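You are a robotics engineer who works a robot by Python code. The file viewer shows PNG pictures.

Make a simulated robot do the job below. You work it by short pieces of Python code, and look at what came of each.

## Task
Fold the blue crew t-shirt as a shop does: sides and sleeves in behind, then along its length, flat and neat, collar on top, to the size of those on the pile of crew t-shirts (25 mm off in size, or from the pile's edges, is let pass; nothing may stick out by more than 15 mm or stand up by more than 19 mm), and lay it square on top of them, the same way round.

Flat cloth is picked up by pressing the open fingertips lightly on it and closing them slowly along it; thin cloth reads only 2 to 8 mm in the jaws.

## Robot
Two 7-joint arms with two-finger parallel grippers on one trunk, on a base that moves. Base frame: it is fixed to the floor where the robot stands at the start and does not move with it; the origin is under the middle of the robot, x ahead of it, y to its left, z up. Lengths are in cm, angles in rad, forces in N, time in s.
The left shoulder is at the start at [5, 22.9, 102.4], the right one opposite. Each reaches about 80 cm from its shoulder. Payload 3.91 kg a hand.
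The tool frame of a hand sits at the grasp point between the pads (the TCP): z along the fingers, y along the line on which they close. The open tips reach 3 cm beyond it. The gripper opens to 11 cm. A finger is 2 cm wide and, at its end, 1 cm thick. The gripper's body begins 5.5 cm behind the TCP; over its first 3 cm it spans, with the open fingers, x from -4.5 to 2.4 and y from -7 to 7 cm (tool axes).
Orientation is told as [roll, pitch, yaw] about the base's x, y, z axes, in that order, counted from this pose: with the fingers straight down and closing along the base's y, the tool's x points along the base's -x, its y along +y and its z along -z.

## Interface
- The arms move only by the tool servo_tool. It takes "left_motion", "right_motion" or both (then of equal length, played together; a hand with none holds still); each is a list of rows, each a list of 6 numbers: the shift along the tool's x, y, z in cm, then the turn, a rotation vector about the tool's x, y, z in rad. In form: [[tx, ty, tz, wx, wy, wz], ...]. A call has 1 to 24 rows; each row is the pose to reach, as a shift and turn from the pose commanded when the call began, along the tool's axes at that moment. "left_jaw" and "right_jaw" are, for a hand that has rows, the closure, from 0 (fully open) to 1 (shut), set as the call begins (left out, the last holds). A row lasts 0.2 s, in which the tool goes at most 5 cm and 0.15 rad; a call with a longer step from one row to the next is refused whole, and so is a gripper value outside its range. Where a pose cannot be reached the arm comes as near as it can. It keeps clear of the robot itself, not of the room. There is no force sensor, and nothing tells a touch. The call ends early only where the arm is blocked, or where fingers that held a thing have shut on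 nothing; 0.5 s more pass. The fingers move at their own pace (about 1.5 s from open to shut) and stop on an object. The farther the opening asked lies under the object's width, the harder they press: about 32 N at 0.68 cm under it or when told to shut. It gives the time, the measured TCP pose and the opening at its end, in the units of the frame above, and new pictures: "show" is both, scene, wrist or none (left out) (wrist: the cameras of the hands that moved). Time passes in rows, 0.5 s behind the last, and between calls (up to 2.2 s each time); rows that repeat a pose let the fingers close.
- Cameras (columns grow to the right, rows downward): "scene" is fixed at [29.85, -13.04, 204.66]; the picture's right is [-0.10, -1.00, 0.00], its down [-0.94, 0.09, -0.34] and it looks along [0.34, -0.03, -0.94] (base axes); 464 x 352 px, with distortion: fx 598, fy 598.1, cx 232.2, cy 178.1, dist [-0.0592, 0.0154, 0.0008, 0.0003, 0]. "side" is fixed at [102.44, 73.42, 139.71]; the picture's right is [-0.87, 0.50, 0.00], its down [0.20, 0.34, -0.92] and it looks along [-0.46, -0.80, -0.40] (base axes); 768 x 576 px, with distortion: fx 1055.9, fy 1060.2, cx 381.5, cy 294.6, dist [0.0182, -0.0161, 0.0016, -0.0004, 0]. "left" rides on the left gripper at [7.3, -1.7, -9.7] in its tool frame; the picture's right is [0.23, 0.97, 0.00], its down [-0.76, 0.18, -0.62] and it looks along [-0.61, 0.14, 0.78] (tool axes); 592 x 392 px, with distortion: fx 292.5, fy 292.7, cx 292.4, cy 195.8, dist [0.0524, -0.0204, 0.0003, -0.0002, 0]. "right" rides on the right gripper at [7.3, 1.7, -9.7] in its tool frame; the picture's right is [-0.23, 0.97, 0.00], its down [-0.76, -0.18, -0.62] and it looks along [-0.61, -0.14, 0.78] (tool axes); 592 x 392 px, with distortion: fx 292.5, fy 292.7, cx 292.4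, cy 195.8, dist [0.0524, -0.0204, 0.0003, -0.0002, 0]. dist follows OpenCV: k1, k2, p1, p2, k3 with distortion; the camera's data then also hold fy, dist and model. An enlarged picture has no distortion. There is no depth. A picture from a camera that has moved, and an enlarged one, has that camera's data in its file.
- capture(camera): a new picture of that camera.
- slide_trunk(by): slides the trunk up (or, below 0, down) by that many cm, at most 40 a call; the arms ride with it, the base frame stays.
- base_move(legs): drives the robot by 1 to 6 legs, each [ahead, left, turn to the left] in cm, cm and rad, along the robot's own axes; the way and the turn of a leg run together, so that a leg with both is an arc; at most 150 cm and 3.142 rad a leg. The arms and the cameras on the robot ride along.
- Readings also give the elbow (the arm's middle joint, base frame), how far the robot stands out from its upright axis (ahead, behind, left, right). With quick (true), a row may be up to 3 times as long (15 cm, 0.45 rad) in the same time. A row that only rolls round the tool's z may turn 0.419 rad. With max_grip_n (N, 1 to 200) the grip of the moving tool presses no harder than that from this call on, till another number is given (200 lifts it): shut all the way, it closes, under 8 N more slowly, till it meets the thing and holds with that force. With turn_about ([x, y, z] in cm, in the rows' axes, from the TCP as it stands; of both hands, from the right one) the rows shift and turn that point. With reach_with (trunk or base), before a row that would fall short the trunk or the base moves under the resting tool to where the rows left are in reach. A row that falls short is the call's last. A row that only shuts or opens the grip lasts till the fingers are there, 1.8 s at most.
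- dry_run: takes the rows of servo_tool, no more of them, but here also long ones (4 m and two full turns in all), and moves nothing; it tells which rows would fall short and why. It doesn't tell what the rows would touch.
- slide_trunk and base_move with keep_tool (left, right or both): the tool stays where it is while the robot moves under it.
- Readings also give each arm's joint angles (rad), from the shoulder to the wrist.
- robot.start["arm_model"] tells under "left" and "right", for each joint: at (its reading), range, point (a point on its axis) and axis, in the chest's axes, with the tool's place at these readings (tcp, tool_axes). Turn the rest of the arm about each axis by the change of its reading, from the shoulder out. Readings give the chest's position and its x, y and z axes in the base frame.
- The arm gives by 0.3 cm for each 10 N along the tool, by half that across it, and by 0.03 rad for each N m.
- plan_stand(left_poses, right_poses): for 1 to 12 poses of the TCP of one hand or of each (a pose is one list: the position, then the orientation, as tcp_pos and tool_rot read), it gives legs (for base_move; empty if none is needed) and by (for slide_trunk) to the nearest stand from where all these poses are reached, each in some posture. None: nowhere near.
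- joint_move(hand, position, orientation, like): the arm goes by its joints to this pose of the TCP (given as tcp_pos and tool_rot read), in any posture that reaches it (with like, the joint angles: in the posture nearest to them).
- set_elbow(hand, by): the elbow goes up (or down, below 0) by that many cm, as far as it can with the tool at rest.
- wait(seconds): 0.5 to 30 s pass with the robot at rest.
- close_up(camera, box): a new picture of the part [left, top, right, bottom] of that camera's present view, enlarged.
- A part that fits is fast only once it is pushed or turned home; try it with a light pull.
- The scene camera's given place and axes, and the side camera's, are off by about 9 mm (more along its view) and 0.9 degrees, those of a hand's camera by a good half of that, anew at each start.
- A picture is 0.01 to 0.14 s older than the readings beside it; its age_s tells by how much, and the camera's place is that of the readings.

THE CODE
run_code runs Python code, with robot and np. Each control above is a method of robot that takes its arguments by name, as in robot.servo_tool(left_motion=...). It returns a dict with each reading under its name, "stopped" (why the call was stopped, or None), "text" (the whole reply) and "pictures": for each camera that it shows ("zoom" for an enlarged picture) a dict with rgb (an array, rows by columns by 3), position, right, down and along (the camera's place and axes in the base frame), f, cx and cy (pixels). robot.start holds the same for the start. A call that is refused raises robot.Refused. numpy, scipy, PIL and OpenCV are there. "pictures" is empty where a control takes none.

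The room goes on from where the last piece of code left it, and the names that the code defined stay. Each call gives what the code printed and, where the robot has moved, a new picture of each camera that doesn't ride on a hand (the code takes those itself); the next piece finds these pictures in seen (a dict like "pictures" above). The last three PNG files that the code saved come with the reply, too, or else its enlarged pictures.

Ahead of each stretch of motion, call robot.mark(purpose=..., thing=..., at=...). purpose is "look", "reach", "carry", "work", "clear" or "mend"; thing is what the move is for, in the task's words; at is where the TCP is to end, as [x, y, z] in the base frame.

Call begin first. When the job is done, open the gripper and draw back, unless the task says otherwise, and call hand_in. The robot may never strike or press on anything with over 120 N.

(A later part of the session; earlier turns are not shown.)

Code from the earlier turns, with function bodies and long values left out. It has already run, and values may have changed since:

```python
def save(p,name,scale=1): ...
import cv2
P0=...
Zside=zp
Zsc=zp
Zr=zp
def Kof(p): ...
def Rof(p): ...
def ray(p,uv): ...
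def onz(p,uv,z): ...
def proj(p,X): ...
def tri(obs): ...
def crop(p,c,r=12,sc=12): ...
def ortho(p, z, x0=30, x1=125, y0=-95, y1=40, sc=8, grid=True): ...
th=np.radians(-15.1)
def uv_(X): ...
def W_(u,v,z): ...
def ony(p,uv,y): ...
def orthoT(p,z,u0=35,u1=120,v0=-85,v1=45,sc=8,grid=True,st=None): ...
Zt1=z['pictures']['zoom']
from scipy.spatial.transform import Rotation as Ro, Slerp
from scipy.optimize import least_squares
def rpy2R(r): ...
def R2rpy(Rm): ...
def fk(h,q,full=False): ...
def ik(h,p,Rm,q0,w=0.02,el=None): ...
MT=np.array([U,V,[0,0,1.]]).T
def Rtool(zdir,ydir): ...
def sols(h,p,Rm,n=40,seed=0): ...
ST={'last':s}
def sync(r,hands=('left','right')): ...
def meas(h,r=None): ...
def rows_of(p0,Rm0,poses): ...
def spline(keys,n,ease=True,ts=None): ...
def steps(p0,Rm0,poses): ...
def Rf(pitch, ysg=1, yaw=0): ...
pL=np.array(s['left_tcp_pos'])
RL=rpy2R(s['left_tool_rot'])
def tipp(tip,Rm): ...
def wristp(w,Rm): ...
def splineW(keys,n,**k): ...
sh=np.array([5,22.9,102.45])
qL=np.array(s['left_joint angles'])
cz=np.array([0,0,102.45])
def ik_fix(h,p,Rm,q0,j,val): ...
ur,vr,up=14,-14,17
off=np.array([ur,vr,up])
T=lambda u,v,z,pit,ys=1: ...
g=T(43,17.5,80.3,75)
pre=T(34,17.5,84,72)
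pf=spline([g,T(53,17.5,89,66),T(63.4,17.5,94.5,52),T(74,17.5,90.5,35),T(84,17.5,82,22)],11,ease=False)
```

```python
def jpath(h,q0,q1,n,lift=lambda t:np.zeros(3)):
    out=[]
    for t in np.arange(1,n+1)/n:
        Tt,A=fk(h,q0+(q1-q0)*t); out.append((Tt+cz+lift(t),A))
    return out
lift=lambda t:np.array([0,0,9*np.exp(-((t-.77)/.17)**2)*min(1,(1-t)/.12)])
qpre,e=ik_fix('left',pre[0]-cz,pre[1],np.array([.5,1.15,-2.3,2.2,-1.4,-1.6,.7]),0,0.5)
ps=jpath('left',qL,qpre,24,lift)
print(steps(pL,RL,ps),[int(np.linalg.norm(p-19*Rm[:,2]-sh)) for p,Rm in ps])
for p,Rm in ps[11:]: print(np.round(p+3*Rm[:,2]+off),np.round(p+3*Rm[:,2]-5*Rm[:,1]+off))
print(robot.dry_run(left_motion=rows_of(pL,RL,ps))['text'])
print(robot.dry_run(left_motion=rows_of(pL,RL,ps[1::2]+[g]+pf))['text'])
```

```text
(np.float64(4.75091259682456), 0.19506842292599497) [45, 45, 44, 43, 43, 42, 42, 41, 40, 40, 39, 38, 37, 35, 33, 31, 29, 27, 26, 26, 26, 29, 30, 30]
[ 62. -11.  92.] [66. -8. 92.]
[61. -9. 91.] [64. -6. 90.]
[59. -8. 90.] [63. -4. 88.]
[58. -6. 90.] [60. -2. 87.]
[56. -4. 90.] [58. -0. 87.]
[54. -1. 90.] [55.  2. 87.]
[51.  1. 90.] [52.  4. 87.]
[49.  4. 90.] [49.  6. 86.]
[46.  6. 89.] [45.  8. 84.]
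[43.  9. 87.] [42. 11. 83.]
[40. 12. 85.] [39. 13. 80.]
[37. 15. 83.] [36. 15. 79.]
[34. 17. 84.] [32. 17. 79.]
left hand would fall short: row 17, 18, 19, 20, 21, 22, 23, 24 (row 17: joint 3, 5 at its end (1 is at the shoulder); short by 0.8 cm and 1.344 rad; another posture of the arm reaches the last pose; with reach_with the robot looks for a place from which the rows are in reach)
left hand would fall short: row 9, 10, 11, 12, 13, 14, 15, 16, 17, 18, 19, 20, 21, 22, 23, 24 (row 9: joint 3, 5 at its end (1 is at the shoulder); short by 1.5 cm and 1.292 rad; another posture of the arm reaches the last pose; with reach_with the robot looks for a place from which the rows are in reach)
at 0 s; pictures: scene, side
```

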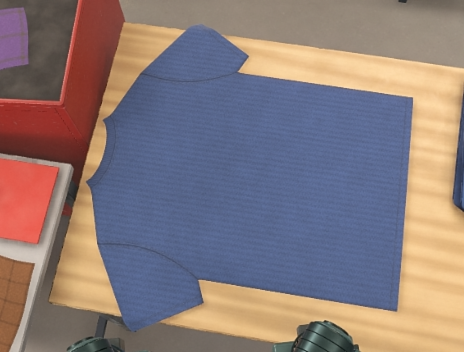

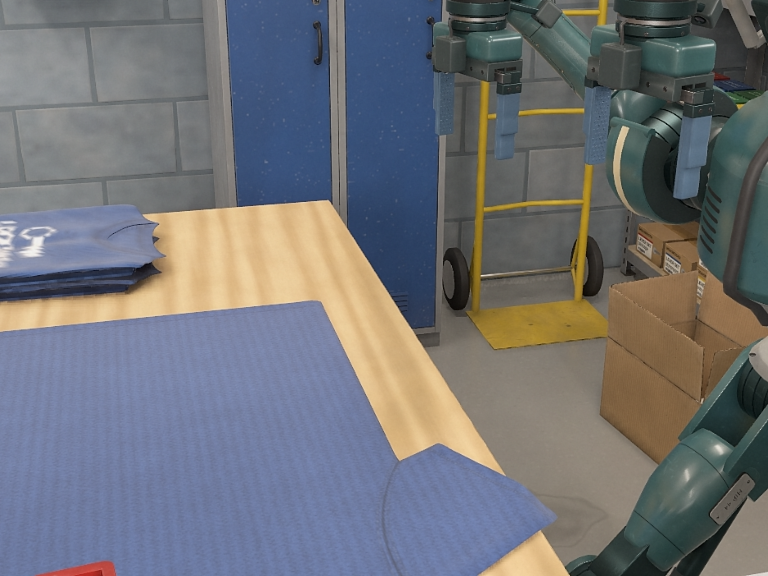

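```python
ur,vr,up=19,-14,23
off=np.array([ur,vr,up])
T=lambda u,v,z,pit,ys=1:tipp(np.array([u,v,z])-off,Rf(pit,ys))
g=T(43,17.5,80.3,75); pre=T(38,17.5,92,75)
pf=spline([g,T(53,17.5,89,62),T(63.4,17.5,95,42),T(74,17.5,90.5,25),T(84,17.5,82,18)],11,ease=False)
for q1 in (-0.2,0.3):
    q,e=ik_fix('left',pre[0]-cz,pre[1],np.array([.5,1.15,-2.3,2.2,-1.4,-1.6,.7]),0,q1); print(q,e); qpre=q.copy()
    for t in np.linspace(0,1,11):
        Tt,A,P=fk('left',qL+(q-qL)*t,True); print('   ',np.round(Tt+3*A[:,2]+off+cz),np.round(Tt+3*A[:,2]-5.5*A[:,1]+off+cz),np.round(P[3]+off+cz))
    for p,Rm in [g]+pf:
        q,e=ik('left',p-cz,Rm,q,w=0.1); print('      fold',q,round(e,2),np.round(fk('left',q,True)[2][3]+off+cz))
```

```text
[-0.2   1.39 -1.63  2.25 -1.56 -1.58  0.71] 1.9131948672901813e-14
    [ 54. -10. 133.] [ 54. -16. 133.] [ 42.  17. 150.]
    [ 59. -14. 125.] [ 61. -19. 127.] [ 47.  20. 143.]
    [ 63. -16. 118.] [ 66. -20. 120.] [ 50.  23. 136.]
    [ 65. -17. 111.] [ 70. -18. 113.] [ 50.  26. 129.]
    [ 66. -16. 105.] [ 71. -15. 105.] [ 48.  28. 122.]
    [ 65. -13.  98.] [ 70. -11.  97.] [ 44.  31. 116.]
    [62. -8. 93.] [66. -5. 90.] [ 39.  33. 113.]
    [58. -2. 89.] [59.  1. 85.] [ 34.  35. 112.]
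    [52.  4. 88.] [51.  7. 83.] [ 29.  37. 112.]
    [45. 11. 89.] [44. 12. 83.] [ 25.  38. 115.]
    [38. 17. 92.] [37. 17. 87.] [ 22.  39. 118.]
      fold [-0.07  1.11 -1.55  1.83 -1.44 -1.41  0.84] 0.0 [ 23.  36. 110.]
      fold [-0.01  1.23 -1.51  2.03 -1.3  -1.29  0.74] 0.0 [ 24.  37. 113.]
      fold [ 0.08  1.34 -1.46  2.18 -1.11 -1.16  0.62] 0.0 [ 25.  39. 116.]
      fold [ 0.19  1.41 -1.38  2.29 -0.84 -1.04  0.47] 0.0 [ 26.  39. 119.]
      fold [ 0.35  1.47 -1.28  2.36 -0.38 -0.92  0.21] 0.0 [ 26.  40. 121.]
      fold [ 0.55  1.45 -1.18  2.34  0.15 -0.9  -0.14] 0.0 [ 28.  39. 121.]
      fold [ 0.71  1.33 -1.14  2.2   0.53 -0.96 -0.43] 0.0 [ 31.  39. 119.]
      fold [ 0.82  1.17 -1.14  1.98  0.75 -1.04 -0.64] 0.0 [ 35.  37. 117.]
      fold [ 0.9   1.   -1.15  1.71  0.9  -1.1  -0.83] 0.0 [ 39.  34. 115.]
      fold [ 0.95  0.86 -1.17  1.45  0.96 -1.1  -0.96] 0.0 [ 42.  31. 113.]
      fold [ 0.98  0.7  -1.18  1.15  1.01 -1.07 -1.11] 0.0 [ 45.  27. 112.]
      fold [ 1.03  0.48 -1.16  0.73  1.07 -1.   -1.33] 0.0 [ 49.  22. 112.]
[ 0.3   1.35 -2.18  2.25 -1.51 -1.69  0.71] 7.282826099846164e-14
    [ 54. -10. 133.] [ 54. -16. 133.] [ 42.  17. 150.]
    [ 60. -13. 126.] [ 62. -18. 127.] [ 46.  20. 145.]
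    [ 64. -14. 118.] [ 68. -18. 120.] [ 49.  23. 139.]
    [ 66. -15. 111.] [ 71. -16. 112.] [ 49.  26. 132.]
    [ 67. -14. 104.] [ 72. -13. 104.] [ 48.  28. 126.]
    [ 66. -11.  97.] [71. -9. 97.] [ 46.  31. 121.]
    [63. -7. 92.] [66. -4. 90.] [ 42.  33. 117.]
    [58. -2. 89.] [60.  1. 85.] [ 38.  35. 115.]
    [52.  4. 88.] [52.  7. 83.] [ 33.  36. 114.]
    [45. 11. 89.] [44. 12. 83.] [ 29.  38. 115.]
    [38. 17. 92.] [37. 17. 87.] [ 25.  39. 117.]
      fold [ 0.32  1.07 -2.05  1.83 -1.3  -1.6   0.88] 0.0 [ 28.  35. 109.]
      fold [ 0.43  1.2  -2.02  2.03 -1.22 -1.44  0.78] 0.0 [ 29.  37. 113.]
      fold [ 0.54  1.32 -1.97  2.18 -1.07 -1.27  0.68] 0.0 [ 28.  38. 117.]
      fold [ 0.67  1.41 -1.89  2.29 -0.83 -1.1   0.53] 0.0 [ 28.  39. 120.]
      fold [ 0.84  1.47 -1.78  2.36 -0.4  -0.94  0.26] 0.0 [ 27.  40. 122.]
      fold [ 1.02  1.45 -1.68  2.34  0.12 -0.89 -0.07] 0.0 [ 29.  39. 122.]
      fold [ 1.15  1.35 -1.64  2.2   0.51 -0.91 -0.32] 0.0 [ 32.  39. 122.]
      fold [ 1.22  1.2  -1.63  1.98  0.78 -0.93 -0.51] 0.0 [ 36.  37. 121.]
      fold [ 1.25  1.04 -1.62  1.71  0.99 -0.95 -0.7 ] 0.0 [ 41.  35. 120.]
      fold [ 1.24  0.89 -1.61  1.45  1.12 -0.93 -0.85] 0.0 [ 44.  32. 119.]
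      fold [ 1.21  0.73 -1.59  1.15  1.23 -0.91 -1.02] 0.0 [ 47.  28. 117.]
      fold [ 1.16  0.51 -1.53  0.73  1.35 -0.89 -1.28] 0.0 [ 50.  22. 114.]
at 0 s; pictures: none, as the robot has not moved
```

```python
def base_now(r=None):
    r=r or ST['last']; x,y,h=r['robot x, y, heading']; p=uv_([x,y,0]); return p[0],p[1],h-th
def legs_to(targets):
    u,v,h=base_now(); L=[]
    for (u1,v1,h1) in targets:
        d=np.array([u1-u,v1-v]); d=np.array([[np.cos(h),np.sin(h)],[-np.sin(h),np.cos(h)]])@d
        t=(h1-h+np.pi)%(2*np.pi)-np.pi
        if abs(t)>1e-4:
            A=np.array([[np.sin(t),-(1-np.cos(t))],[1-np.cos(t),np.sin(t)]])/t; d=np.linalg.solve(A,d)
        L.append([float(d[0]),float(d[1]),float(t)]); u,v,h=u1,v1,h1
    return L
def mark(purpose,thing,p): robot.mark(purpose=purpose,thing=thing,at=[float(x) for x in MT@np.array(p,float)])
def rep(r):
    print('t',r['time_s'],'stopped',r['stopped'],'base',np.array(base_now(r)),'chest z',r['chest position'][2])
    for h in('left','right'):
        p,Rm=meas(h,r); print(' ',h,'tips',p+3*Rm[:,2],'z',Rm[:,2],'y',Rm[:,1],'w',r[h+'_width'],'elbow',uv_(r[h+'_elbow']),'q',np.array(r[h+'_joint angles']))
mark('reach','blue crew t-shirt, near sleeve',[40,17.5,81])
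r=robot.slide_trunk(by=23); sync(r); rep(r)
r=robot.base_move(legs=legs_to([(19,-14,0)])); sync(r); rep(r); print(r['text'])
print({k:v for k,v in r['pictures']['scene'].items() if k!='rgb'})
```

```text
t 3.2 stopped None base [ 0.08 -0.21  0.26] chest z 125.48
  left tips [ 32.86  12.58 132.83] z [ 0. -0. -1.] y [-0.26  0.97 -0.  ] w 11.0 elbow [ 13.91  35.55 149.8 ] q [ 2.53  0.32 -1.81  1.56 -0.68  1.68 -1.96]
  right tips [ 39.41 -14.09 129.5 ] z [-0. -0. -1.] y [-0.25  0.97 -0.  ] w 11.0 elbow [ 26.67 -40.12 143.91] q [ 2.68  0.88 -2.06  1.88 -0.83  1.78 -2.23]
t 5.3 stopped None base [ 18.48 -13.91  -0.01] chest z 125.41
  left tips [ 53.66 -10.1  132.93] z [ 0.   -0.01 -1.  ] y [ 0.01  1.   -0.01] w 11.0 elbow [ 41.54  16.91 149.71] q [ 2.53  0.32 -1.81  1.56 -0.68  1.69 -1.96]
  right tips [ 52.86 -37.53 129.62] z [-0. -0. -1.] y [ 0.01  1.   -0.  ] w 11.0 elbow [ 33.74 -59.38 143.9 ] q [ 2.68  0.88 -2.06  1.87 -0.82  1.79 -2.23]
time_s: 5.3
left_tcp_pos: [49.17, -23.71, 135.93]
left_tool_rot: [-0.007, -0.004, -0.27]
left_width: 11.0
left_joint angles: [2.527, 0.316, -1.806, 1.559, -0.675, 1.686, -1.957]
left_elbow: [44.51, 5.5, 149.71]
right_tcp_pos: [41.27, -50.0, 132.62]
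right_tool_rot: [-0.004, 0.002, -0.277]
right_width: 11.0
right_joint angles: [2.681, 0.878, -2.061, 1.873, -0.824, 1.787, -2.232]
right_elbow: [17.11, -66.12, 143.9]
trunk travel left (down, up): [-47.4, 2.9]
robot x, y, heading: [14.22, -18.24, -0.27]
stands out: [39.0, 30.0, 37.0, 53.0]
chest position: [14.47, -17.9, 125.41]
chest axes: [[0.9641, -0.2656, 0.0007], [0.2656, 0.9641, -0.0011], [-0.0004, 0.0012, 1.0]]
{'position': array([ 29.85, -13.04, 204.66]), 'right': array([-0.1, -1. ,  0. ]), 'down': array([-0.94,  0.09, -0.34]), 'along': array([ 0.34, -0.03, -0.94]), 'f': 598.0, 'cx': 232.2, 'cy': 178.1, 'fy': 598.1, 'dist': array([-0.06,  0.02,  0.  ,  0.  ,  0.  ]), 'model': 'radial', 'age_s': 0.097}
at 5 s; pictures: scene, side
```

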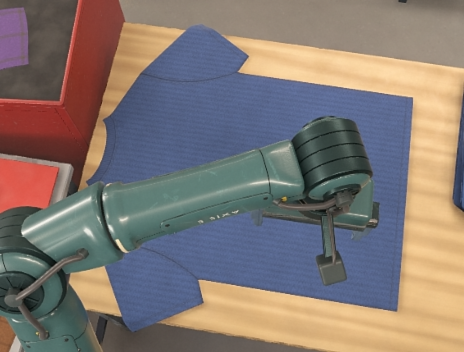

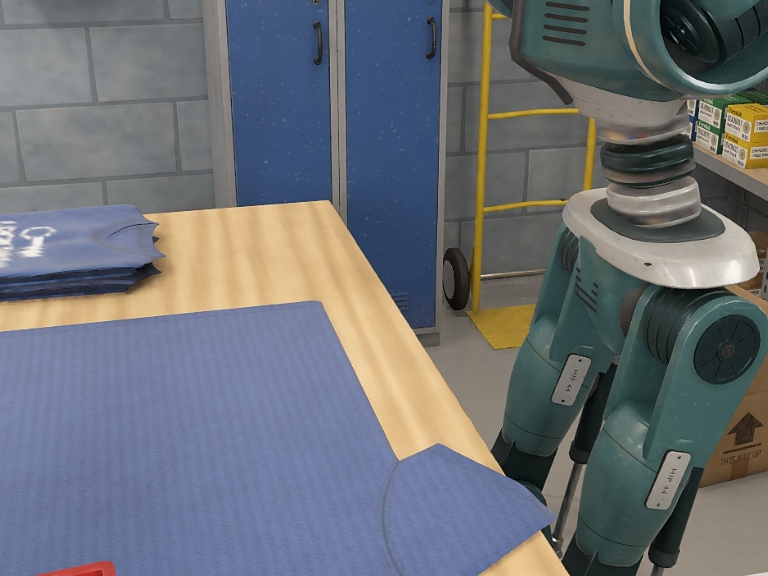

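```python
def cap(c): return robot.capture(camera=c)['pictures'][c]
L1=cap('left');R1=cap('right')
save(L1,'l.png',1.5);save(R1,'r.png',1.5); save(orthoT(R1,83,35,120,-95,35),'o.png')
```

```text
at 5 s; pictures: l.png, r.png, o.png
```

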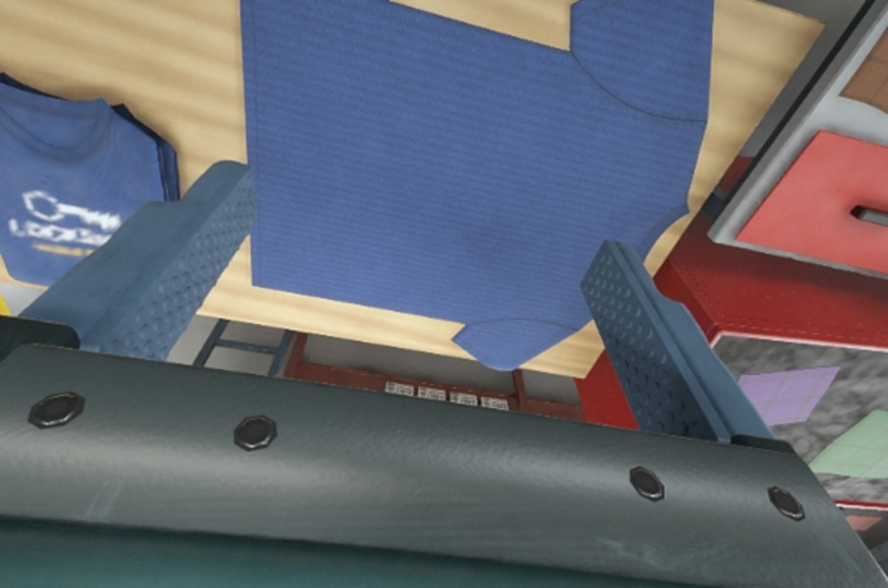

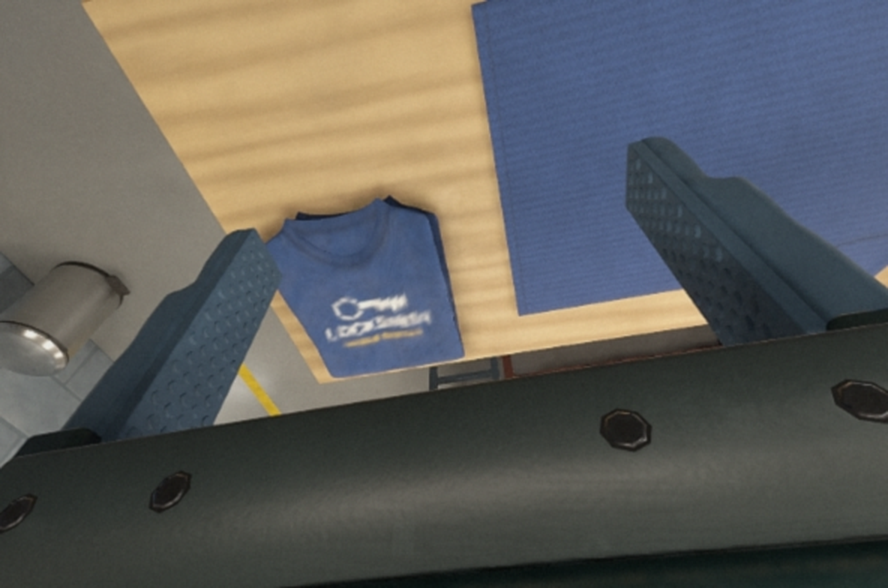

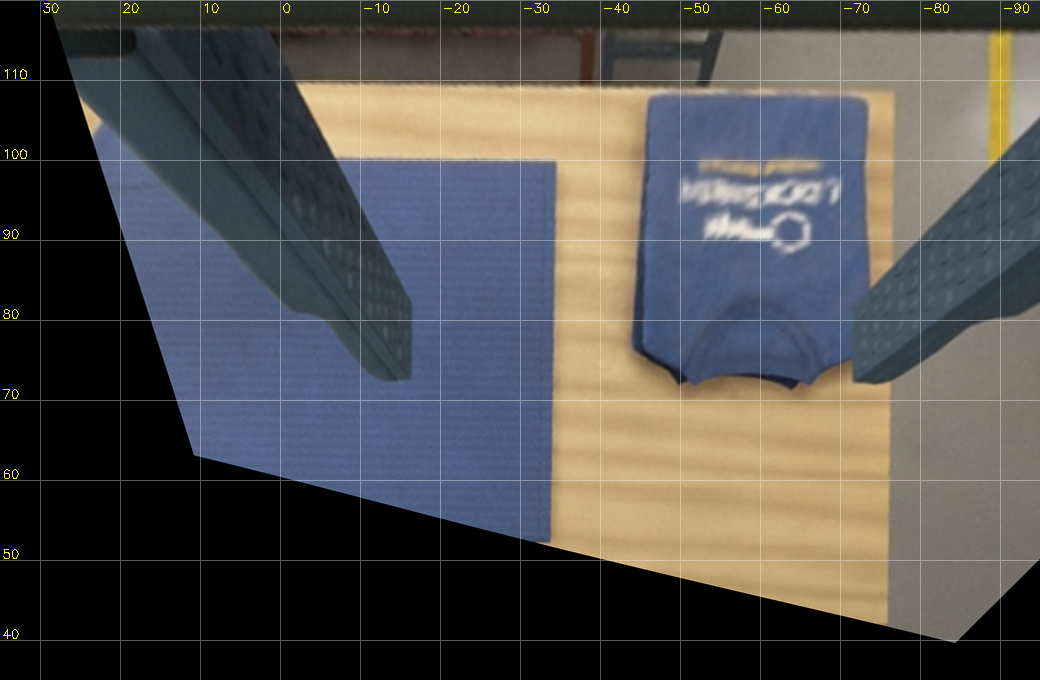

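```python
def zoom(c,box): return robot.close_up(camera=c,box=box)['pictures']['zoom']
ZR1=zoom('right',[150,120,350,265]); save(ZR1,'z1.png',1.6)
ZR2=zoom('right',[0,150,220,300]); save(ZR2,'z2.png',1.6)
ZL1=zoom('left',[0,180,440,300]); save(ZL1,'z3.png',2)
for q in [(128,290),(100,268),(70,262),(60,268)]: print('bin foot',uv_(onz(R1,np.array(q)/1.5,0)))
for q in [(0,253),(33,283),(90,340),(115,362)]: print('wall foot',uv_(onz(R1,np.array(q)/1.5,0)))
for q in [(245,368),(275,413)]: print('line',uv_(onz(R1,np.array(q)/1.5,0)))
for q in [(433,368),(495,360),(507,358)]: print('ladder/rack',uv_(onz(R1,np.array(q)/1.5,0)))
for q in [(225,320),(288,332),(302,336),(517,372)]: print('ladder/rack L',uv_(onz(L1,np.array(q)/1.5,0)))
```

```text
bin foot [ 124.05 -185.12    0.  ]
bin foot [ 112.11 -188.21    0.  ]
bin foot [ 107.05 -197.13    0.  ]
bin foot [ 108.55 -202.88    0.  ]
wall foot [  97.49 -219.14    0.  ]
wall foot [ 112.24 -218.5     0.  ]
wall foot [ 144.57 -219.57    0.  ]
wall foot [ 159.46 -218.73    0.  ]
line [ 177.79 -163.53    0.  ]
line [ 213.08 -165.86    0.  ]
ladder/rack [199.4  -76.91   0.  ]
ladder/rack [200.9  -47.16   0.  ]
ladder/rack [200.86 -41.49   0.  ]
ladder/rack L [196.99 -75.88   0.  ]
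ladder/rack L [198.3  -48.74   0.  ]
ladder/rack L [199.45 -42.47   0.  ]
ladder/rack L [200.36  62.08   0.  ]
at 5 s; pictures: z1.png, z2.png, z3.png
```

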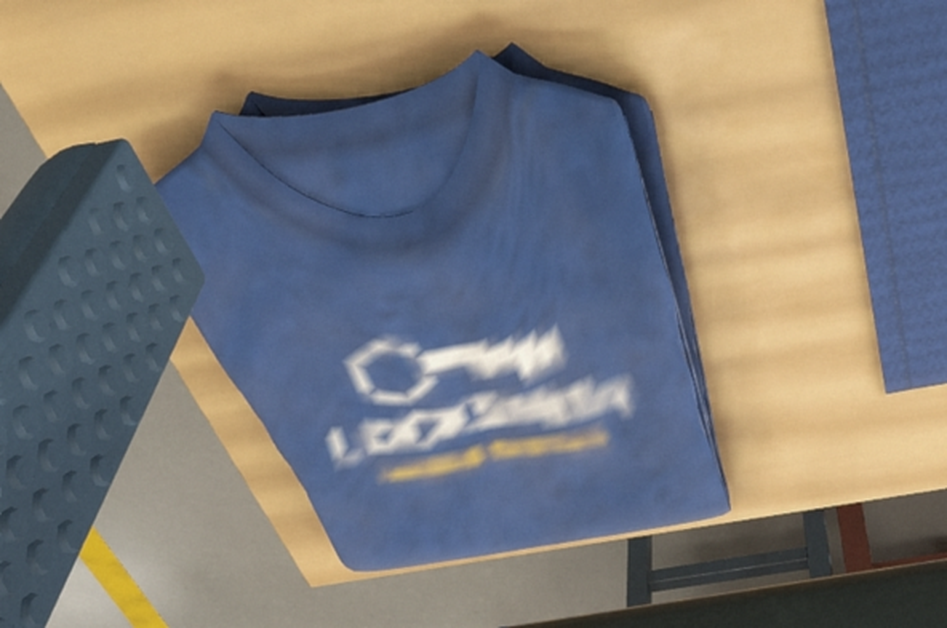

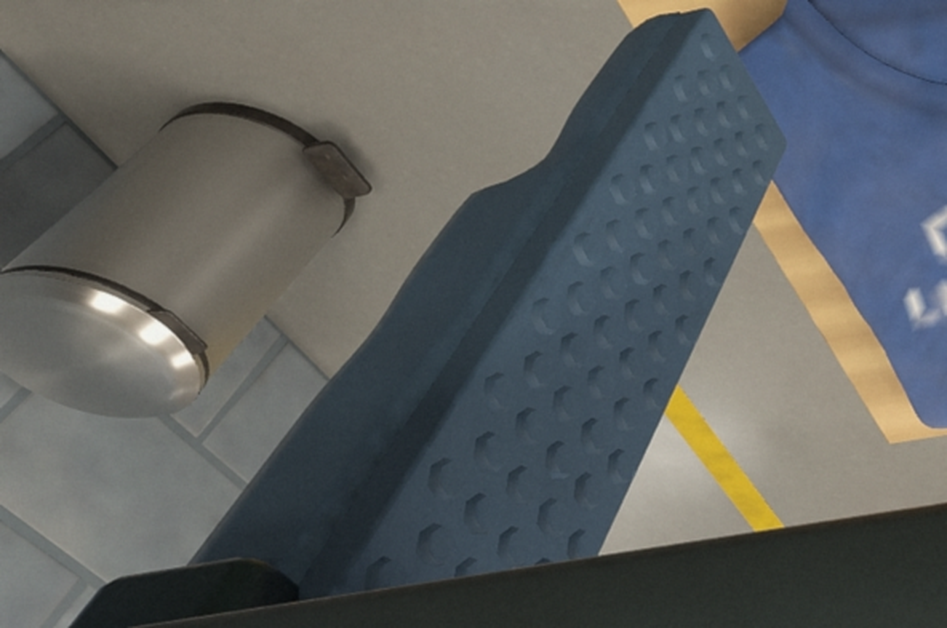

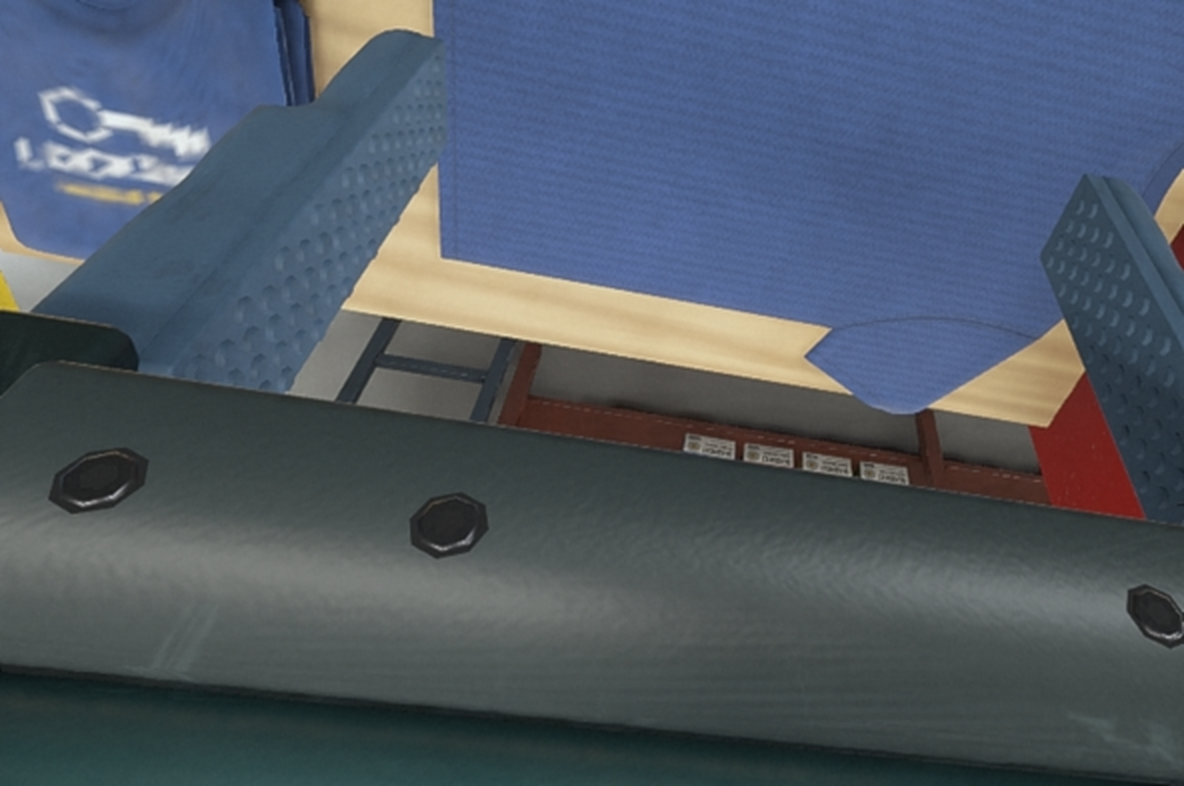

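```python
PICS={'scene':(P0['scene'],'scene'),'side':(P0['side'],'side'),'L0':(P0['left'],'left'),'R0':(P0['right'],'right'),'L1':(L1,'left'),'R1':(R1,'right'),'ZR1':(ZR1,'right'),'ZL1':(ZL1,'left'),'Zside':(Zside,'side'),'Zr':(Zr,'right'),'Zsc':(Zsc,'scene')}
OBS={'hemN':{'scene':(396.8,310.8),'side':(320,300.2),'R0':(152.2,138.1),'R1':(314,2.5)},
'hemF':{'scene':(412.7,97.3),'ZR1':(885/1.6,392/1.6),'ZL1':(441/2,258/2),'Zsc':(356.5,55)},
'cuffN':{'scene':(203.0,302.3),'side':(438.5,442.5),'L0':(199.7,117.6)},
'pitN':{'scene':(198,279.4),'side':(399,460.6),'L0':(202.7,146.5),'L1':(380,33.5)},
'cuffF':{'scene':(248.8,56.3),'ZL1':(804/2,357/2)},
'pitF':{'scene':(238.2,72.2),'ZL1':(831/2,327/2)},
'neckN':{'scene':(86.4,181.8),'L1':(459,141)},
'shN':{'scene':(97.3,243.3),'L1':(470.5,80.3),'L0':(310.3,212.5)},
'tNL':{'scene':(48.5,301.3),'L0':(385,176.2),'L1':(550,15.5)},
'tNR':{'side':(329,200)},
'tFR':{'ZR1':(310/1.6,586/1.6)},
'tFL':{'ZL1':(1047/2,426/2),'scene':(123.7,21.8)},
'pL':{'Zside':(638,330),'Zr':(270,128),'ZR1':(477/1.6,50/1.6),'L1':(68,65.5)},
'pR':{'Zside':(610,207),'ZR1':(216/1.6,110/1.6)},
'qR':{'Zside':(611,263),'Zr':(52,102),'ZR1':(251/1.6,91/1.6)},
'qL':{'Zside':(620,394),'ZR1':(512/1.6,42/1.6),'L1':(80.5,68.5)}}
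tiles=[]
for k,o in OBS.items():
    for c,uv in o.items():
        a=crop(PICS[c][0],uv,8,8); cv2.putText(a,k+' '+c,(2,12),0,.42,(255,255,255),1); tiles.append(a)
while len(tiles)%8: tiles.append(tiles[0]*0)
save(np.vstack([np.hstack(tiles[i:i+8]) for i in range(0,len(tiles),8)]),'c.png')
```

```text
at 5 s; pictures: c.png
```

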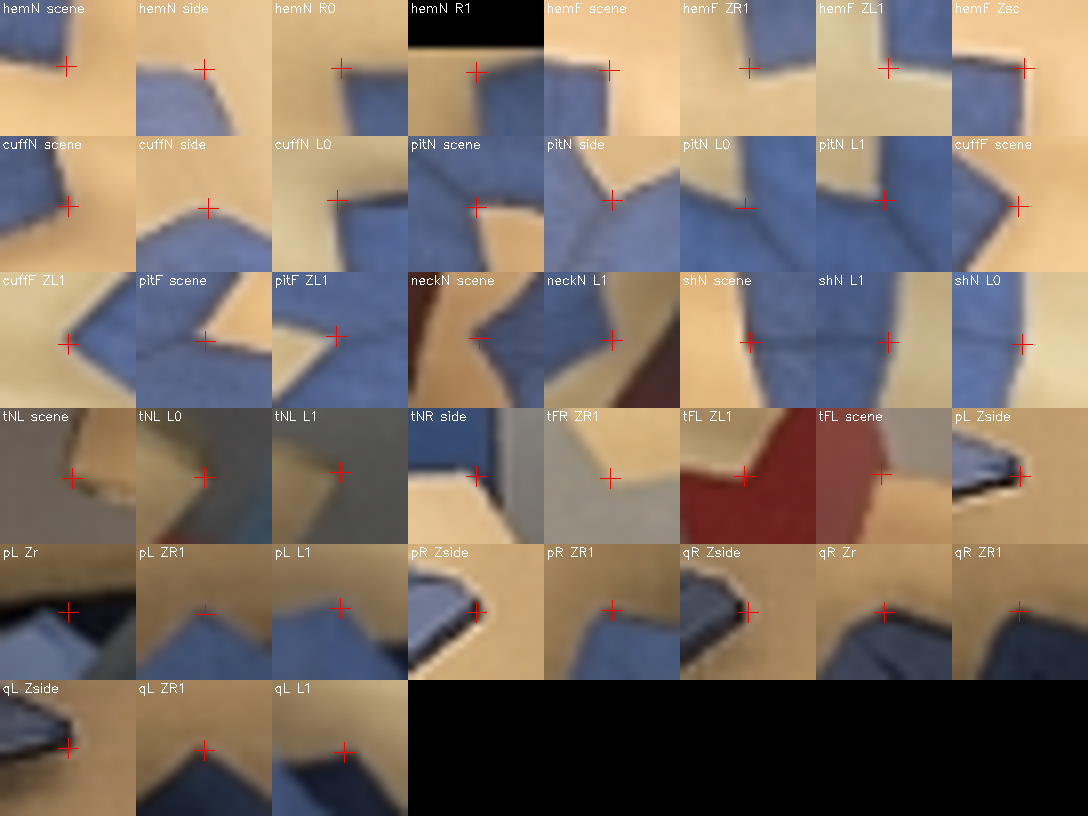

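```python
OBS['pL']['Zr']=(267.3,128)
CAL={c:np.zeros(6) for c in('scene','side','left','right')}
def corr(p,c,x=None,extra=0):
    x=CAL[c] if x is None else x; q=dict(p); Rc=Rof(p)
    q['position']=np.array(p['position'],float)+Rc.T@x[:3]+extra
    Rn=Ro.from_rotvec(x[3:]).as_matrix()@Rc; q['right'],q['down'],q['along']=Rn; return q
POSE={'L0':0,'R0':1,'Zr':1,'L1':2,'ZL1':2,'R1':3,'ZR1':3}
def bundle():
    names=[k for k in OBS if len(OBS[k])>1]; cams=list(CAL); npose=max(POSE.values())+1
    X0=np.array([tri([(PICS[c][0],uv) for c,uv in OBS[k].items()])[0] for k in names])
    def unpack(x): return x[:24].reshape(4,6),x[24:24+3*npose].reshape(-1,3),x[24+3*npose],x[25+3*npose:].reshape(-1,3)
    def f(x):
        C,E,zt,X=unpack(x); r=[]
        Q={n:corr(p,c,C[cams.index(c)],E[POSE[n]] if n in POSE else 0) for n,(p,c) in PICS.items()}
        for k,Xk in zip(names,X):
            for c,uv in OBS[k].items(): r+=list((proj(Q[c],Xk)[0]-uv)/(1.2 if c[0]=='Z' else .6))
            if k[0]=='t': r.append((Xk[2]-zt)/.1)
            elif k[0] not in 'pq' or k.startswith('pit'): r.append((Xk[2]-zt-.25)/.1)
        for i,c in enumerate(cams):
            m=1 if i<2 else .55; r+=list(C[i,:3]/(m*np.array([.5,.5,.8])))+list(C[i,3:]/(m*.009))
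        r+=list(E.ravel()/.2); return np.array(r)
    r=least_squares(f,np.r_[np.zeros(24+3*npose),80,X0.ravel()],loss='soft_l1')
    C,E,zt,X=unpack(r.x); cov=np.linalg.inv(r.jac.T@r.jac)
    print('cost',r.cost,'n',len(r.fun),'table z',zt,'+-',cov[24+3*npose,24+3*npose]**.5)
    for i,c in enumerate(cams): CAL[c]=C[i]; print(c,C[i,:3],np.degrees(C[i,3:]))
    print(E)
    for k,Xk in zip(names,X): print(k,uv_(Xk))
    return zt,dict(zip(names,X))
ZT,PT=bundle()
Q=corr(ZR1,'right')
for z in (82.5,83.5): print(z,[uv_(onz(Q,np.array(q)/1.6,z))[:2] for q in [(618,98),(668,270),(730,510),(345,565),(290,465),(190,320),(160,180),(540,545)]])
```

```text
cost 12.940441298835813 n 128 table z 80.36484270125688 +- 0.4604551096824524
scene [-0.23  0.    0.11] [-0.25  0.4  -0.81]
side [ 0.3  -0.09  0.27] [ 0.11 -0.1  -0.2 ]
left [ 0.11 -0.04 -0.11] [-0.17 -0.13 -0.29]
right [-0.1   0.22  0.73] [ 0.26 -0.09 -0.02]
[[-0.03  0.08 -0.  ]
 [ 0.06 -0.02  0.01]
 [-0.02 -0.02  0.01]
 [ 0.03 -0.07 -0.01]]
hemN [ 53.33 -33.95  80.7 ]
hemF [102.94 -34.7   80.6 ]
cuffN [48.91  5.58 80.68]
pitN [53.7   7.46 80.45]
cuffF [108.14   4.72  80.62]
pitF [103.41   6.57  80.62]
neckN [71.2  35.65 80.61]
shN [57.85 30.   80.57]
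tNL [44.31 37.37 80.38]
tFL [113.55  36.7   80.37]
pL [ 72.82 -51.92  82.56]
pR [ 72.87 -66.41  82.59]
qR [ 73.1  -65.03  80.63]
qL [ 73.76 -50.66  80.5 ]
82.5 [array([ 77.21, -45.63]), array([ 88.68, -45.69]), array([109.26, -46.3 ]), array([108.32, -73.83]), array([ 98.19, -73.5 ]), array([ 85.48, -74.26]), array([ 76.09, -71.33]), array([109.58, -59.84])]
83.5 [array([ 76.69, -45.47]), array([ 87.96, -45.52]), array([108.2 , -46.13]), array([107.28, -73.19]), array([ 97.32, -72.86]), array([ 84.82, -73.61]), array([ 75.59, -70.73]), array([108.51, -59.44])]
at 5 s; pictures: none, as the robot has not moved
```

```python
def chest(r=None):
    r=r or ST['last']; return MT.T@np.array(r['chest position'],float), MT.T@np.array(r['chest axes'],float).T
def to_chest(p,Rm):
    c,A=chest(); return A.T@(p-c),A.T@Rm
def jmove(h,pose,like=None):
    kw=dict(hand=h,position=[float(x) for x in MT@pose[0]],orientation=[float(x) for x in R2rpy(MT@pose[1])])
    if like is not None: kw['like']=[float(x) for x in like]
    r=robot.joint_move(**kw); sync(r); rep(r); return r
def jsim(h,q1,n=10):
    c,A=chest(); q0=np.array(ST['last'][h+'_joint angles'])
    for t in np.linspace(0,1,n+1):
        Tt,B,P=fk(h,q0+(q1-q0)*t,True); w=ST['last'][h+'_width']/2+1
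        print('   tips',np.round(c+A@(Tt+3*B[:,2])),'low',round(min((c+A@(Tt+3*B[:,2]+sg*w*B[:,1]))[2] for sg in(1,-1)),1),'elbow',np.round(c+A@P[3]))
TP=lambda u,v,z,pit=0,ys=1,yaw=0:tipp([u,v,z],Rf(pit,ys,yaw))
pre=TP(38,19,93,75)
q,e=ik_fix('left',*to_chest(*pre),np.array([.1,1.35,-2,2.2,-1.5,-1.6,.7]),0,0.1); print(q,e); jsim('left',q)
mark('reach','near sleeve of the blue crew t-shirt',[40,19,81])
r=jmove('left',pre,q)
Lc=cap('left'); save(Lc,'l.png',1.5)
```

```text
[ 0.1   1.43 -1.95  2.28 -1.54 -1.62  0.74] 3.03543989777123e-14
   tips [ 54. -10. 133.] low 132.9 elbow [ 41.  17. 150.]
   tips [ 59. -13. 125.] low 123.7 elbow [ 46.  20. 144.]
   tips [ 63. -14. 118.] low 115.5 elbow [ 49.  24. 137.]
   tips [ 66. -15. 111.] low 108.7 elbow [ 49.  26. 131.]
   tips [ 66. -14. 104.] low 103.3 elbow [ 48.  29. 124.]
   tips [ 65. -11.  98.] low 96.6 elbow [ 44.  32. 119.]
   tips [62. -6. 93.] low 89.6 elbow [ 40.  34. 116.]
   tips [57. -1. 89.] low 84.7 elbow [ 35.  36. 114.]
   tips [51.  6. 88.] low 82.5 elbow [ 30.  38. 114.]
   tips [45. 12. 89.] low 83.2 elbow [ 26.  39. 116.]
   tips [38. 19. 93.] low 86.7 elbow [ 24.  40. 119.]
t 10.8 stopped None base [ 18.52 -13.95  -0.01] chest z 125.35
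  left tips [38.03 18.96 92.98] z [ 0.97 -0.   -0.26] y [ 0.26 -0.    0.97] w 11.0 elbow [ 23.7   39.65 119.31] q [ 0.06  1.44 -1.91  2.28 -1.55 -1.62  0.74]
  right tips [ 52.98 -37.71 129.57] z [-0. -0. -1.] y [ 0.02  1.   -0.  ] w 11.0 elbow [ 33.74 -59.38 143.9 ] q [ 2.68  0.88 -2.06  1.87 -0.82  1.79 -2.23]
at 11 s; pictures: scene, side, l.png
```

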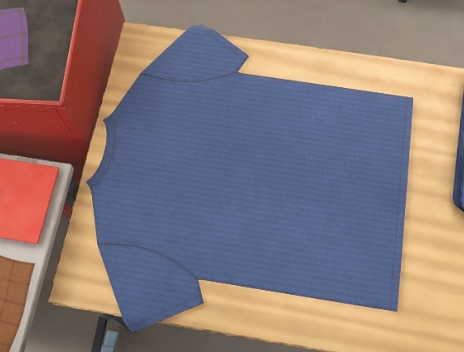

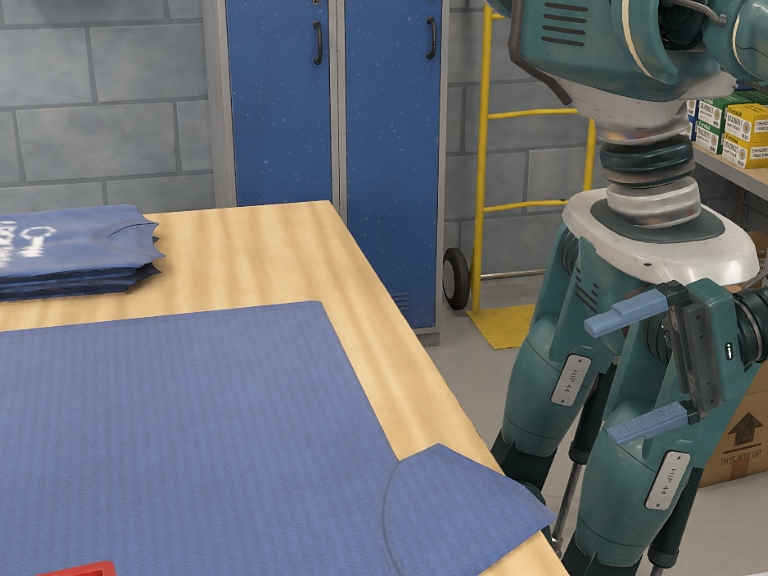

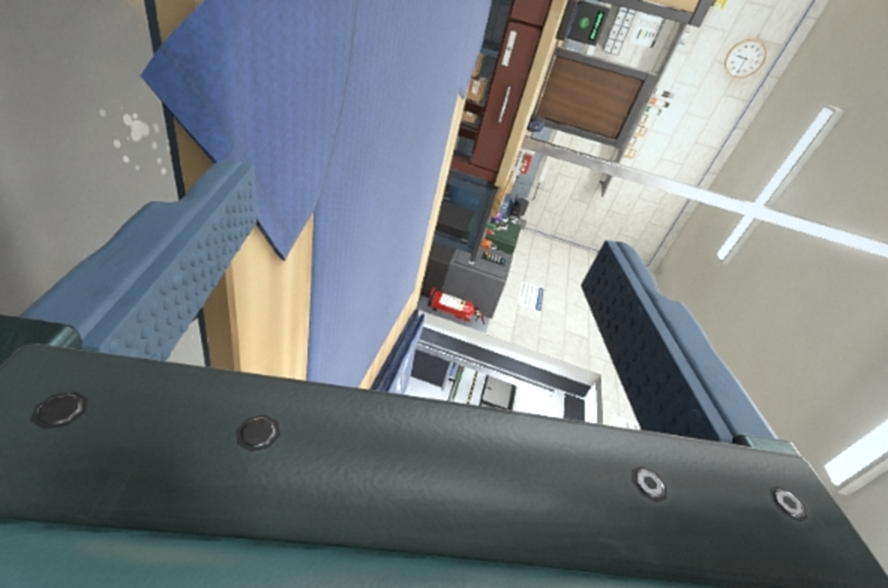

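```python
L2=Lc; PICS['L2']=(L2,'left'); POSE['L2']=4
OBS['cuffN']['L2']=(284/1.5,260/1.5); OBS['pitN']['L2']=(314/1.5-.2,212/1.5)
PICS['Zt1']=(Zt1,'side')
OBS['q_tip']={'L2':(140/1.5,76/1.5),'Zt1':(543,327),'L0':(455/1.5,167/1.5)}
ZT,PT=bundle()
Q=corr(Zt1,'side')
print('edge',uv_(onz(Q,(323,153),ZT)),uv_(onz(Q,(469,381),ZT)),uv_(onz(Q,(593,575),ZT)))
Q=corr(L2,'left')
print('edge L2',[uv_(onz(Q,np.array(q)/1.5,ZT)) for q in [(200,8),(222,270),(238,365)]])
Z=zoom('left',[70,0,230,190]); save(Z,'z1.png',1.6)
Z=zoom('side',[570,270,730,470]); save(Z,'z2.png',1.3); Zf=Z
p,Rm=meas('left')
for sg in(1,-1):
    for dx in(1,-1):
        X=p+3*Rm[:,2]+sg*5.5*Rm[:,1]+dx*Rm[:,0]; print(sg,dx,proj(corr(Zf,'side'),MT@X)*1.3,proj(corr(L2,'left'),MT@X)*1.5)
```

```text
cost 19.94978522177766 n 141 table z 80.6680456659412 +- 0.32248169812921756
scene [-0.31 -0.    0.  ] [-0.46  0.33 -0.77]
side [ 0.14 -0.29  0.05] [ 0.1  -0.02 -0.41]
left [-0.01  0.21 -0.08] [ 0.01 -0.04 -0.22]
right [-0.05  0.52  0.63] [ 0.46 -0.08  0.  ]
[[-0.    0.05 -0.01]
 [ 0.08 -0.05  0.05]
 [-0.04  0.12  0.08]
 [ 0.06 -0.03 -0.02]
 [-0.07 -0.13 -0.15]]
hemN [ 53.71 -33.96  81.  ]
hemF [103.42 -34.74  80.91]
cuffN [49.35  5.6  80.97]
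pitN [54.08  7.43 80.8 ]
cuffF [108.61   4.71  80.93]
pitF [103.87   6.56  80.92]
neckN [71.58 35.59 80.92]
shN [58.23 29.93 80.88]
tNL [44.71 37.26 80.67]
tFL [114.01  36.71  80.67]
pL [ 73.19 -51.91  82.98]
pR [ 73.23 -66.4   83.03]
qR [ 73.47 -65.02  81.07]
qL [ 74.13 -50.67  80.93]
q_tip [41.4  19.   79.19]
edge [44.52 13.06 80.67] [44.69 22.32 80.67] [44.83 29.14 80.67]
edge L2 [array([43.62, 21.77, 80.67]), array([43.35,  8.57, 80.67]), array([44.15, -0.63, 80.67])]
1 1 [[322.95 266.96]] [[600.18 231.31]]
1 -1 [[287.07 232.17]] [[575.44 277.75]]
-1 1 [[396.03 634.82]] [[264.72 160.33]]
-1 -1 [[360.6  595.28]] [[265.92 218.01]]
at 11 s; pictures: z1.png, z2.png
```

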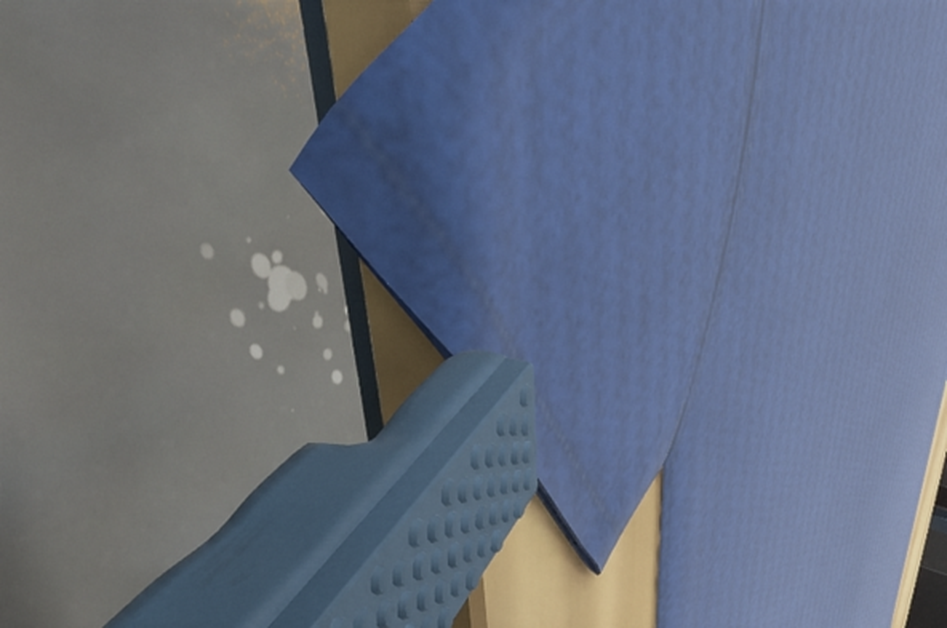

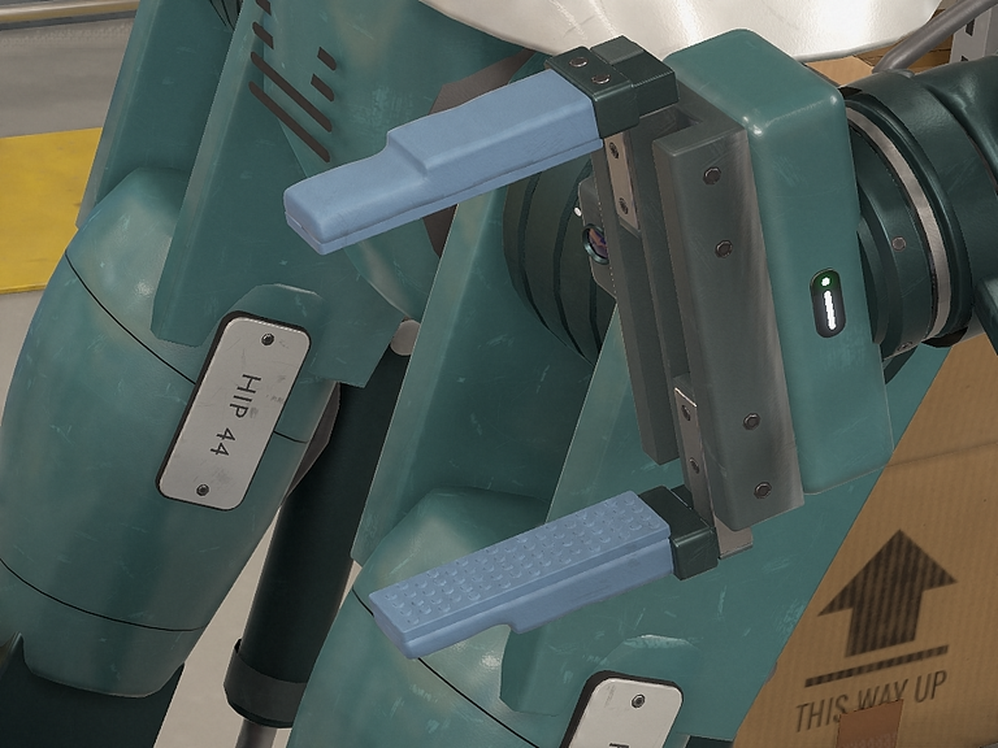

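```python
Za=zoom('left',[130,90,210,170]);Zb=zoom('left',[360,140,440,220]);Zc=zoom('right',[130,130,210,210]);Zd=zoom('right',[390,75,470,155])
save(np.vstack([np.hstack([Za['rgb'],Zb['rgb']]),np.hstack([Zc['rgb'],Zd['rgb']])]),'z1.png'); print(Za['rgb'].shape)
```

```text
(393, 592, 3)
at 11 s; pictures: z1.png
```

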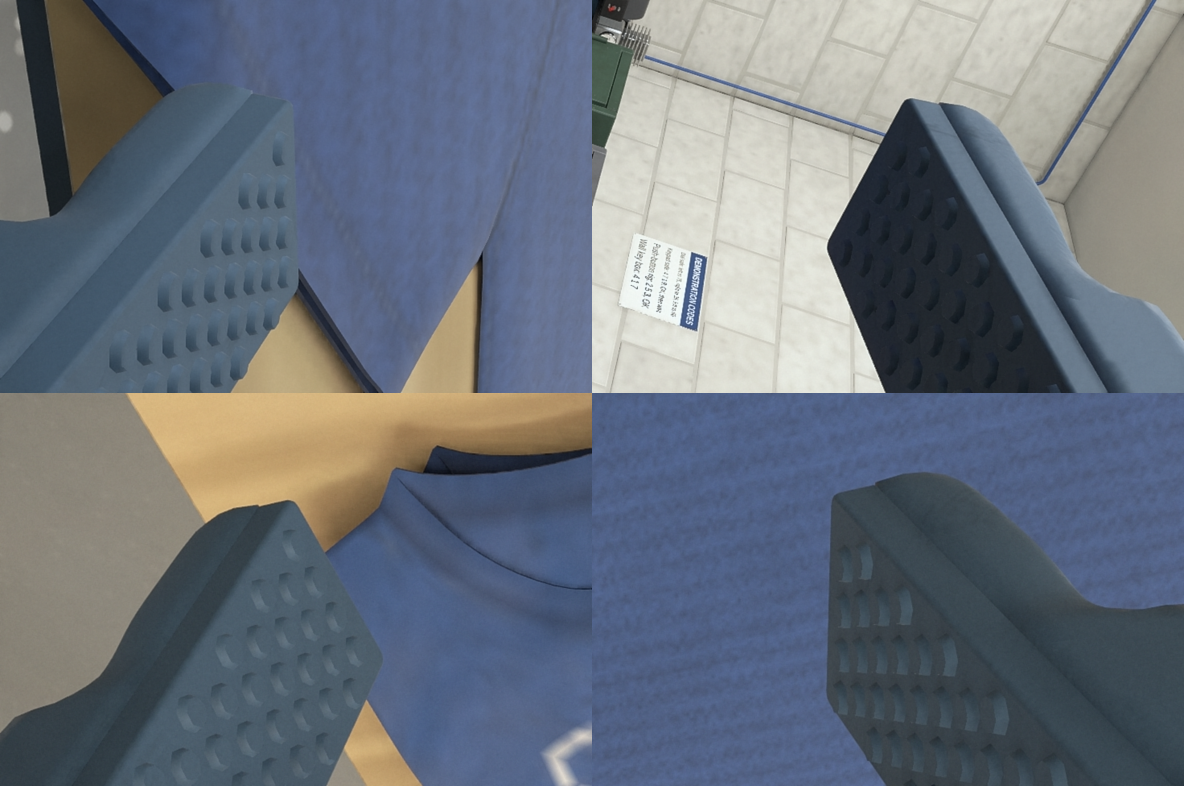

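```python
pl,Rl=meas('left');pr,Rr=meas('right')
FT=[(Za,'left',pl,Rl,1,-1,(294,100),None),(Za,'left',pl,Rl,-1,-1,(299,288),None),(Zb,'left',pl,Rl,1,1,(314,97),None),(Zb,'left',pl,Rl,-1,1,(234,246),None),
(Zc,'right',pr,Rr,1,-1,(293,106),None),(Zc,'right',pr,Rr,-1,-1,(384,265),None),(Zd,'right',pr,Rr,1,1,(240,101),None),(Zd,'right',pr,Rr,-1,1,(234,303),None),
(Zf,'side',pl,Rl,1,1,(325/1.3,255/1.3),4),(Zf,'side',pl,Rl,-1,1,(288/1.3,222/1.3),4),(Zf,'side',pl,Rl,1,-1,(405/1.3,635/1.3),4),(Zf,'side',pl,Rl,-1,-1,(370/1.3,595/1.3),4)]
def bundle():
    names=[k for k in OBS if len(OBS[k])>1]; cams=list(CAL); npose=max(POSE.values())+1
    X0=np.array([tri([(PICS[c][0],uv) for c,uv in OBS[k].items()])[0] for k in names]); n0=24+3*npose
    def unpack(x): return x[:24].reshape(4,6),x[24:n0].reshape(-1,3),x[n0],x[n0+1:n0+4],x[n0+4:].reshape(-1,3)
    def f(x):
        C,E,zt,F,X=unpack(x); r=[]
        Q={n:corr(p,c,C[cams.index(c)],E[POSE[n]] if n in POSE else 0) for n,(p,c) in PICS.items()}
        for k,Xk in zip(names,X):
            for c,uv in OBS[k].items(): r+=list((proj(Q[c],Xk)[0]-uv)/(1.2 if c[0]=='Z' else .6))
            if k[0]=='t': r.append((Xk[2]-zt)/.1)
            elif k[0] not in 'pq' or k.startswith('pit'): r.append((Xk[2]-zt-.25)/.1)
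        for Z,c,p,Rm,dx,sg,uv,ip in FT:
            Xw=MT@(p+Rm@(np.array([dx*(1+F[0]),sg*(5.5+F[1]),3+F[2]])))+(0 if ip is None else E[ip])
            r+=list((proj(corr(Z,c,C[cams.index(c)]),Xw)[0]-uv)/3)
        r+=list(F/.08)
        for i,c in enumerate(cams):
            m=1 if i<2 else .55; r+=list(C[i,:3]/(m*np.array([.5,.5,.8])))+list(C[i,3:]/(m*.009))
        r+=list(E.ravel()/.2); return np.array(r)
    r=least_squares(f,np.r_[np.zeros(n0),80,0,0,0,X0.ravel()],loss='soft_l1')
    C,E,zt,F,X=unpack(r.x); cov=np.linalg.inv(r.jac.T@r.jac)
    print('cost',r.cost,'n',len(r.fun),'table z',zt,'+-',cov[n0,n0]**.5,'F',F)
    for i,c in enumerate(cams): CAL[c]=C[i]; print(c,C[i,:3],np.degrees(C[i,3:]))
    print(E)
    for k,Xk in zip(names,X): print(k,uv_(Xk))
    return zt,dict(zip(names,X))
ZT,PT=bundle()
Q=corr(Zt1,'side')
print('edge',uv_(onz(Q,(323,153),ZT)),uv_(onz(Q,(469,381),ZT)),uv_(onz(Q,(593,575),ZT)))
```

```text
cost 26.178577813594366 n 168 table z 80.42125427222183 +- 0.26604899494760104 F [-0.01  0.19 -0.05]
scene [-0.43  0.1   0.18] [-0.47  0.28 -0.82]
side [ 0.3  -0.36  0.35] [ 0.25  0.01 -0.72]
left [ 0.07 -0.02  0.03] [ 0.06  0.05 -0.24]
right [-0.01  0.17  0.79] [ 0.59 -0.01 -0.24]
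[[ 0.07  0.07 -0.02]
 [ 0.23 -0.05  0.12]
 [-0.02  0.15  0.07]
 [ 0.02 -0.07 -0.  ]
 [-0.26 -0.14 -0.33]]
hemN [ 53.68 -33.91  80.75]
hemF [103.45 -34.82  80.66]
cuffN [49.37  5.62 80.73]
pitN [54.09  7.45 80.57]
cuffF [108.66   4.68  80.68]
pitF [103.91   6.53  80.67]
neckN [71.62 35.6  80.67]
shN [58.26 29.95 80.63]
tNL [44.74 37.28 80.42]
tFL [114.08  36.68  80.42]
pL [ 73.06 -51.91  82.77]
pR [ 73.07 -66.39  82.79]
qR [ 73.32 -65.03  80.82]
qL [ 74.02 -50.65  80.73]
q_tip [41.47 19.03 78.93]
edge [44.57 13.1  80.42] [44.75 22.33 80.42] [44.89 29.13 80.42]
at 11 s; pictures: none, as the robot has not moved
```

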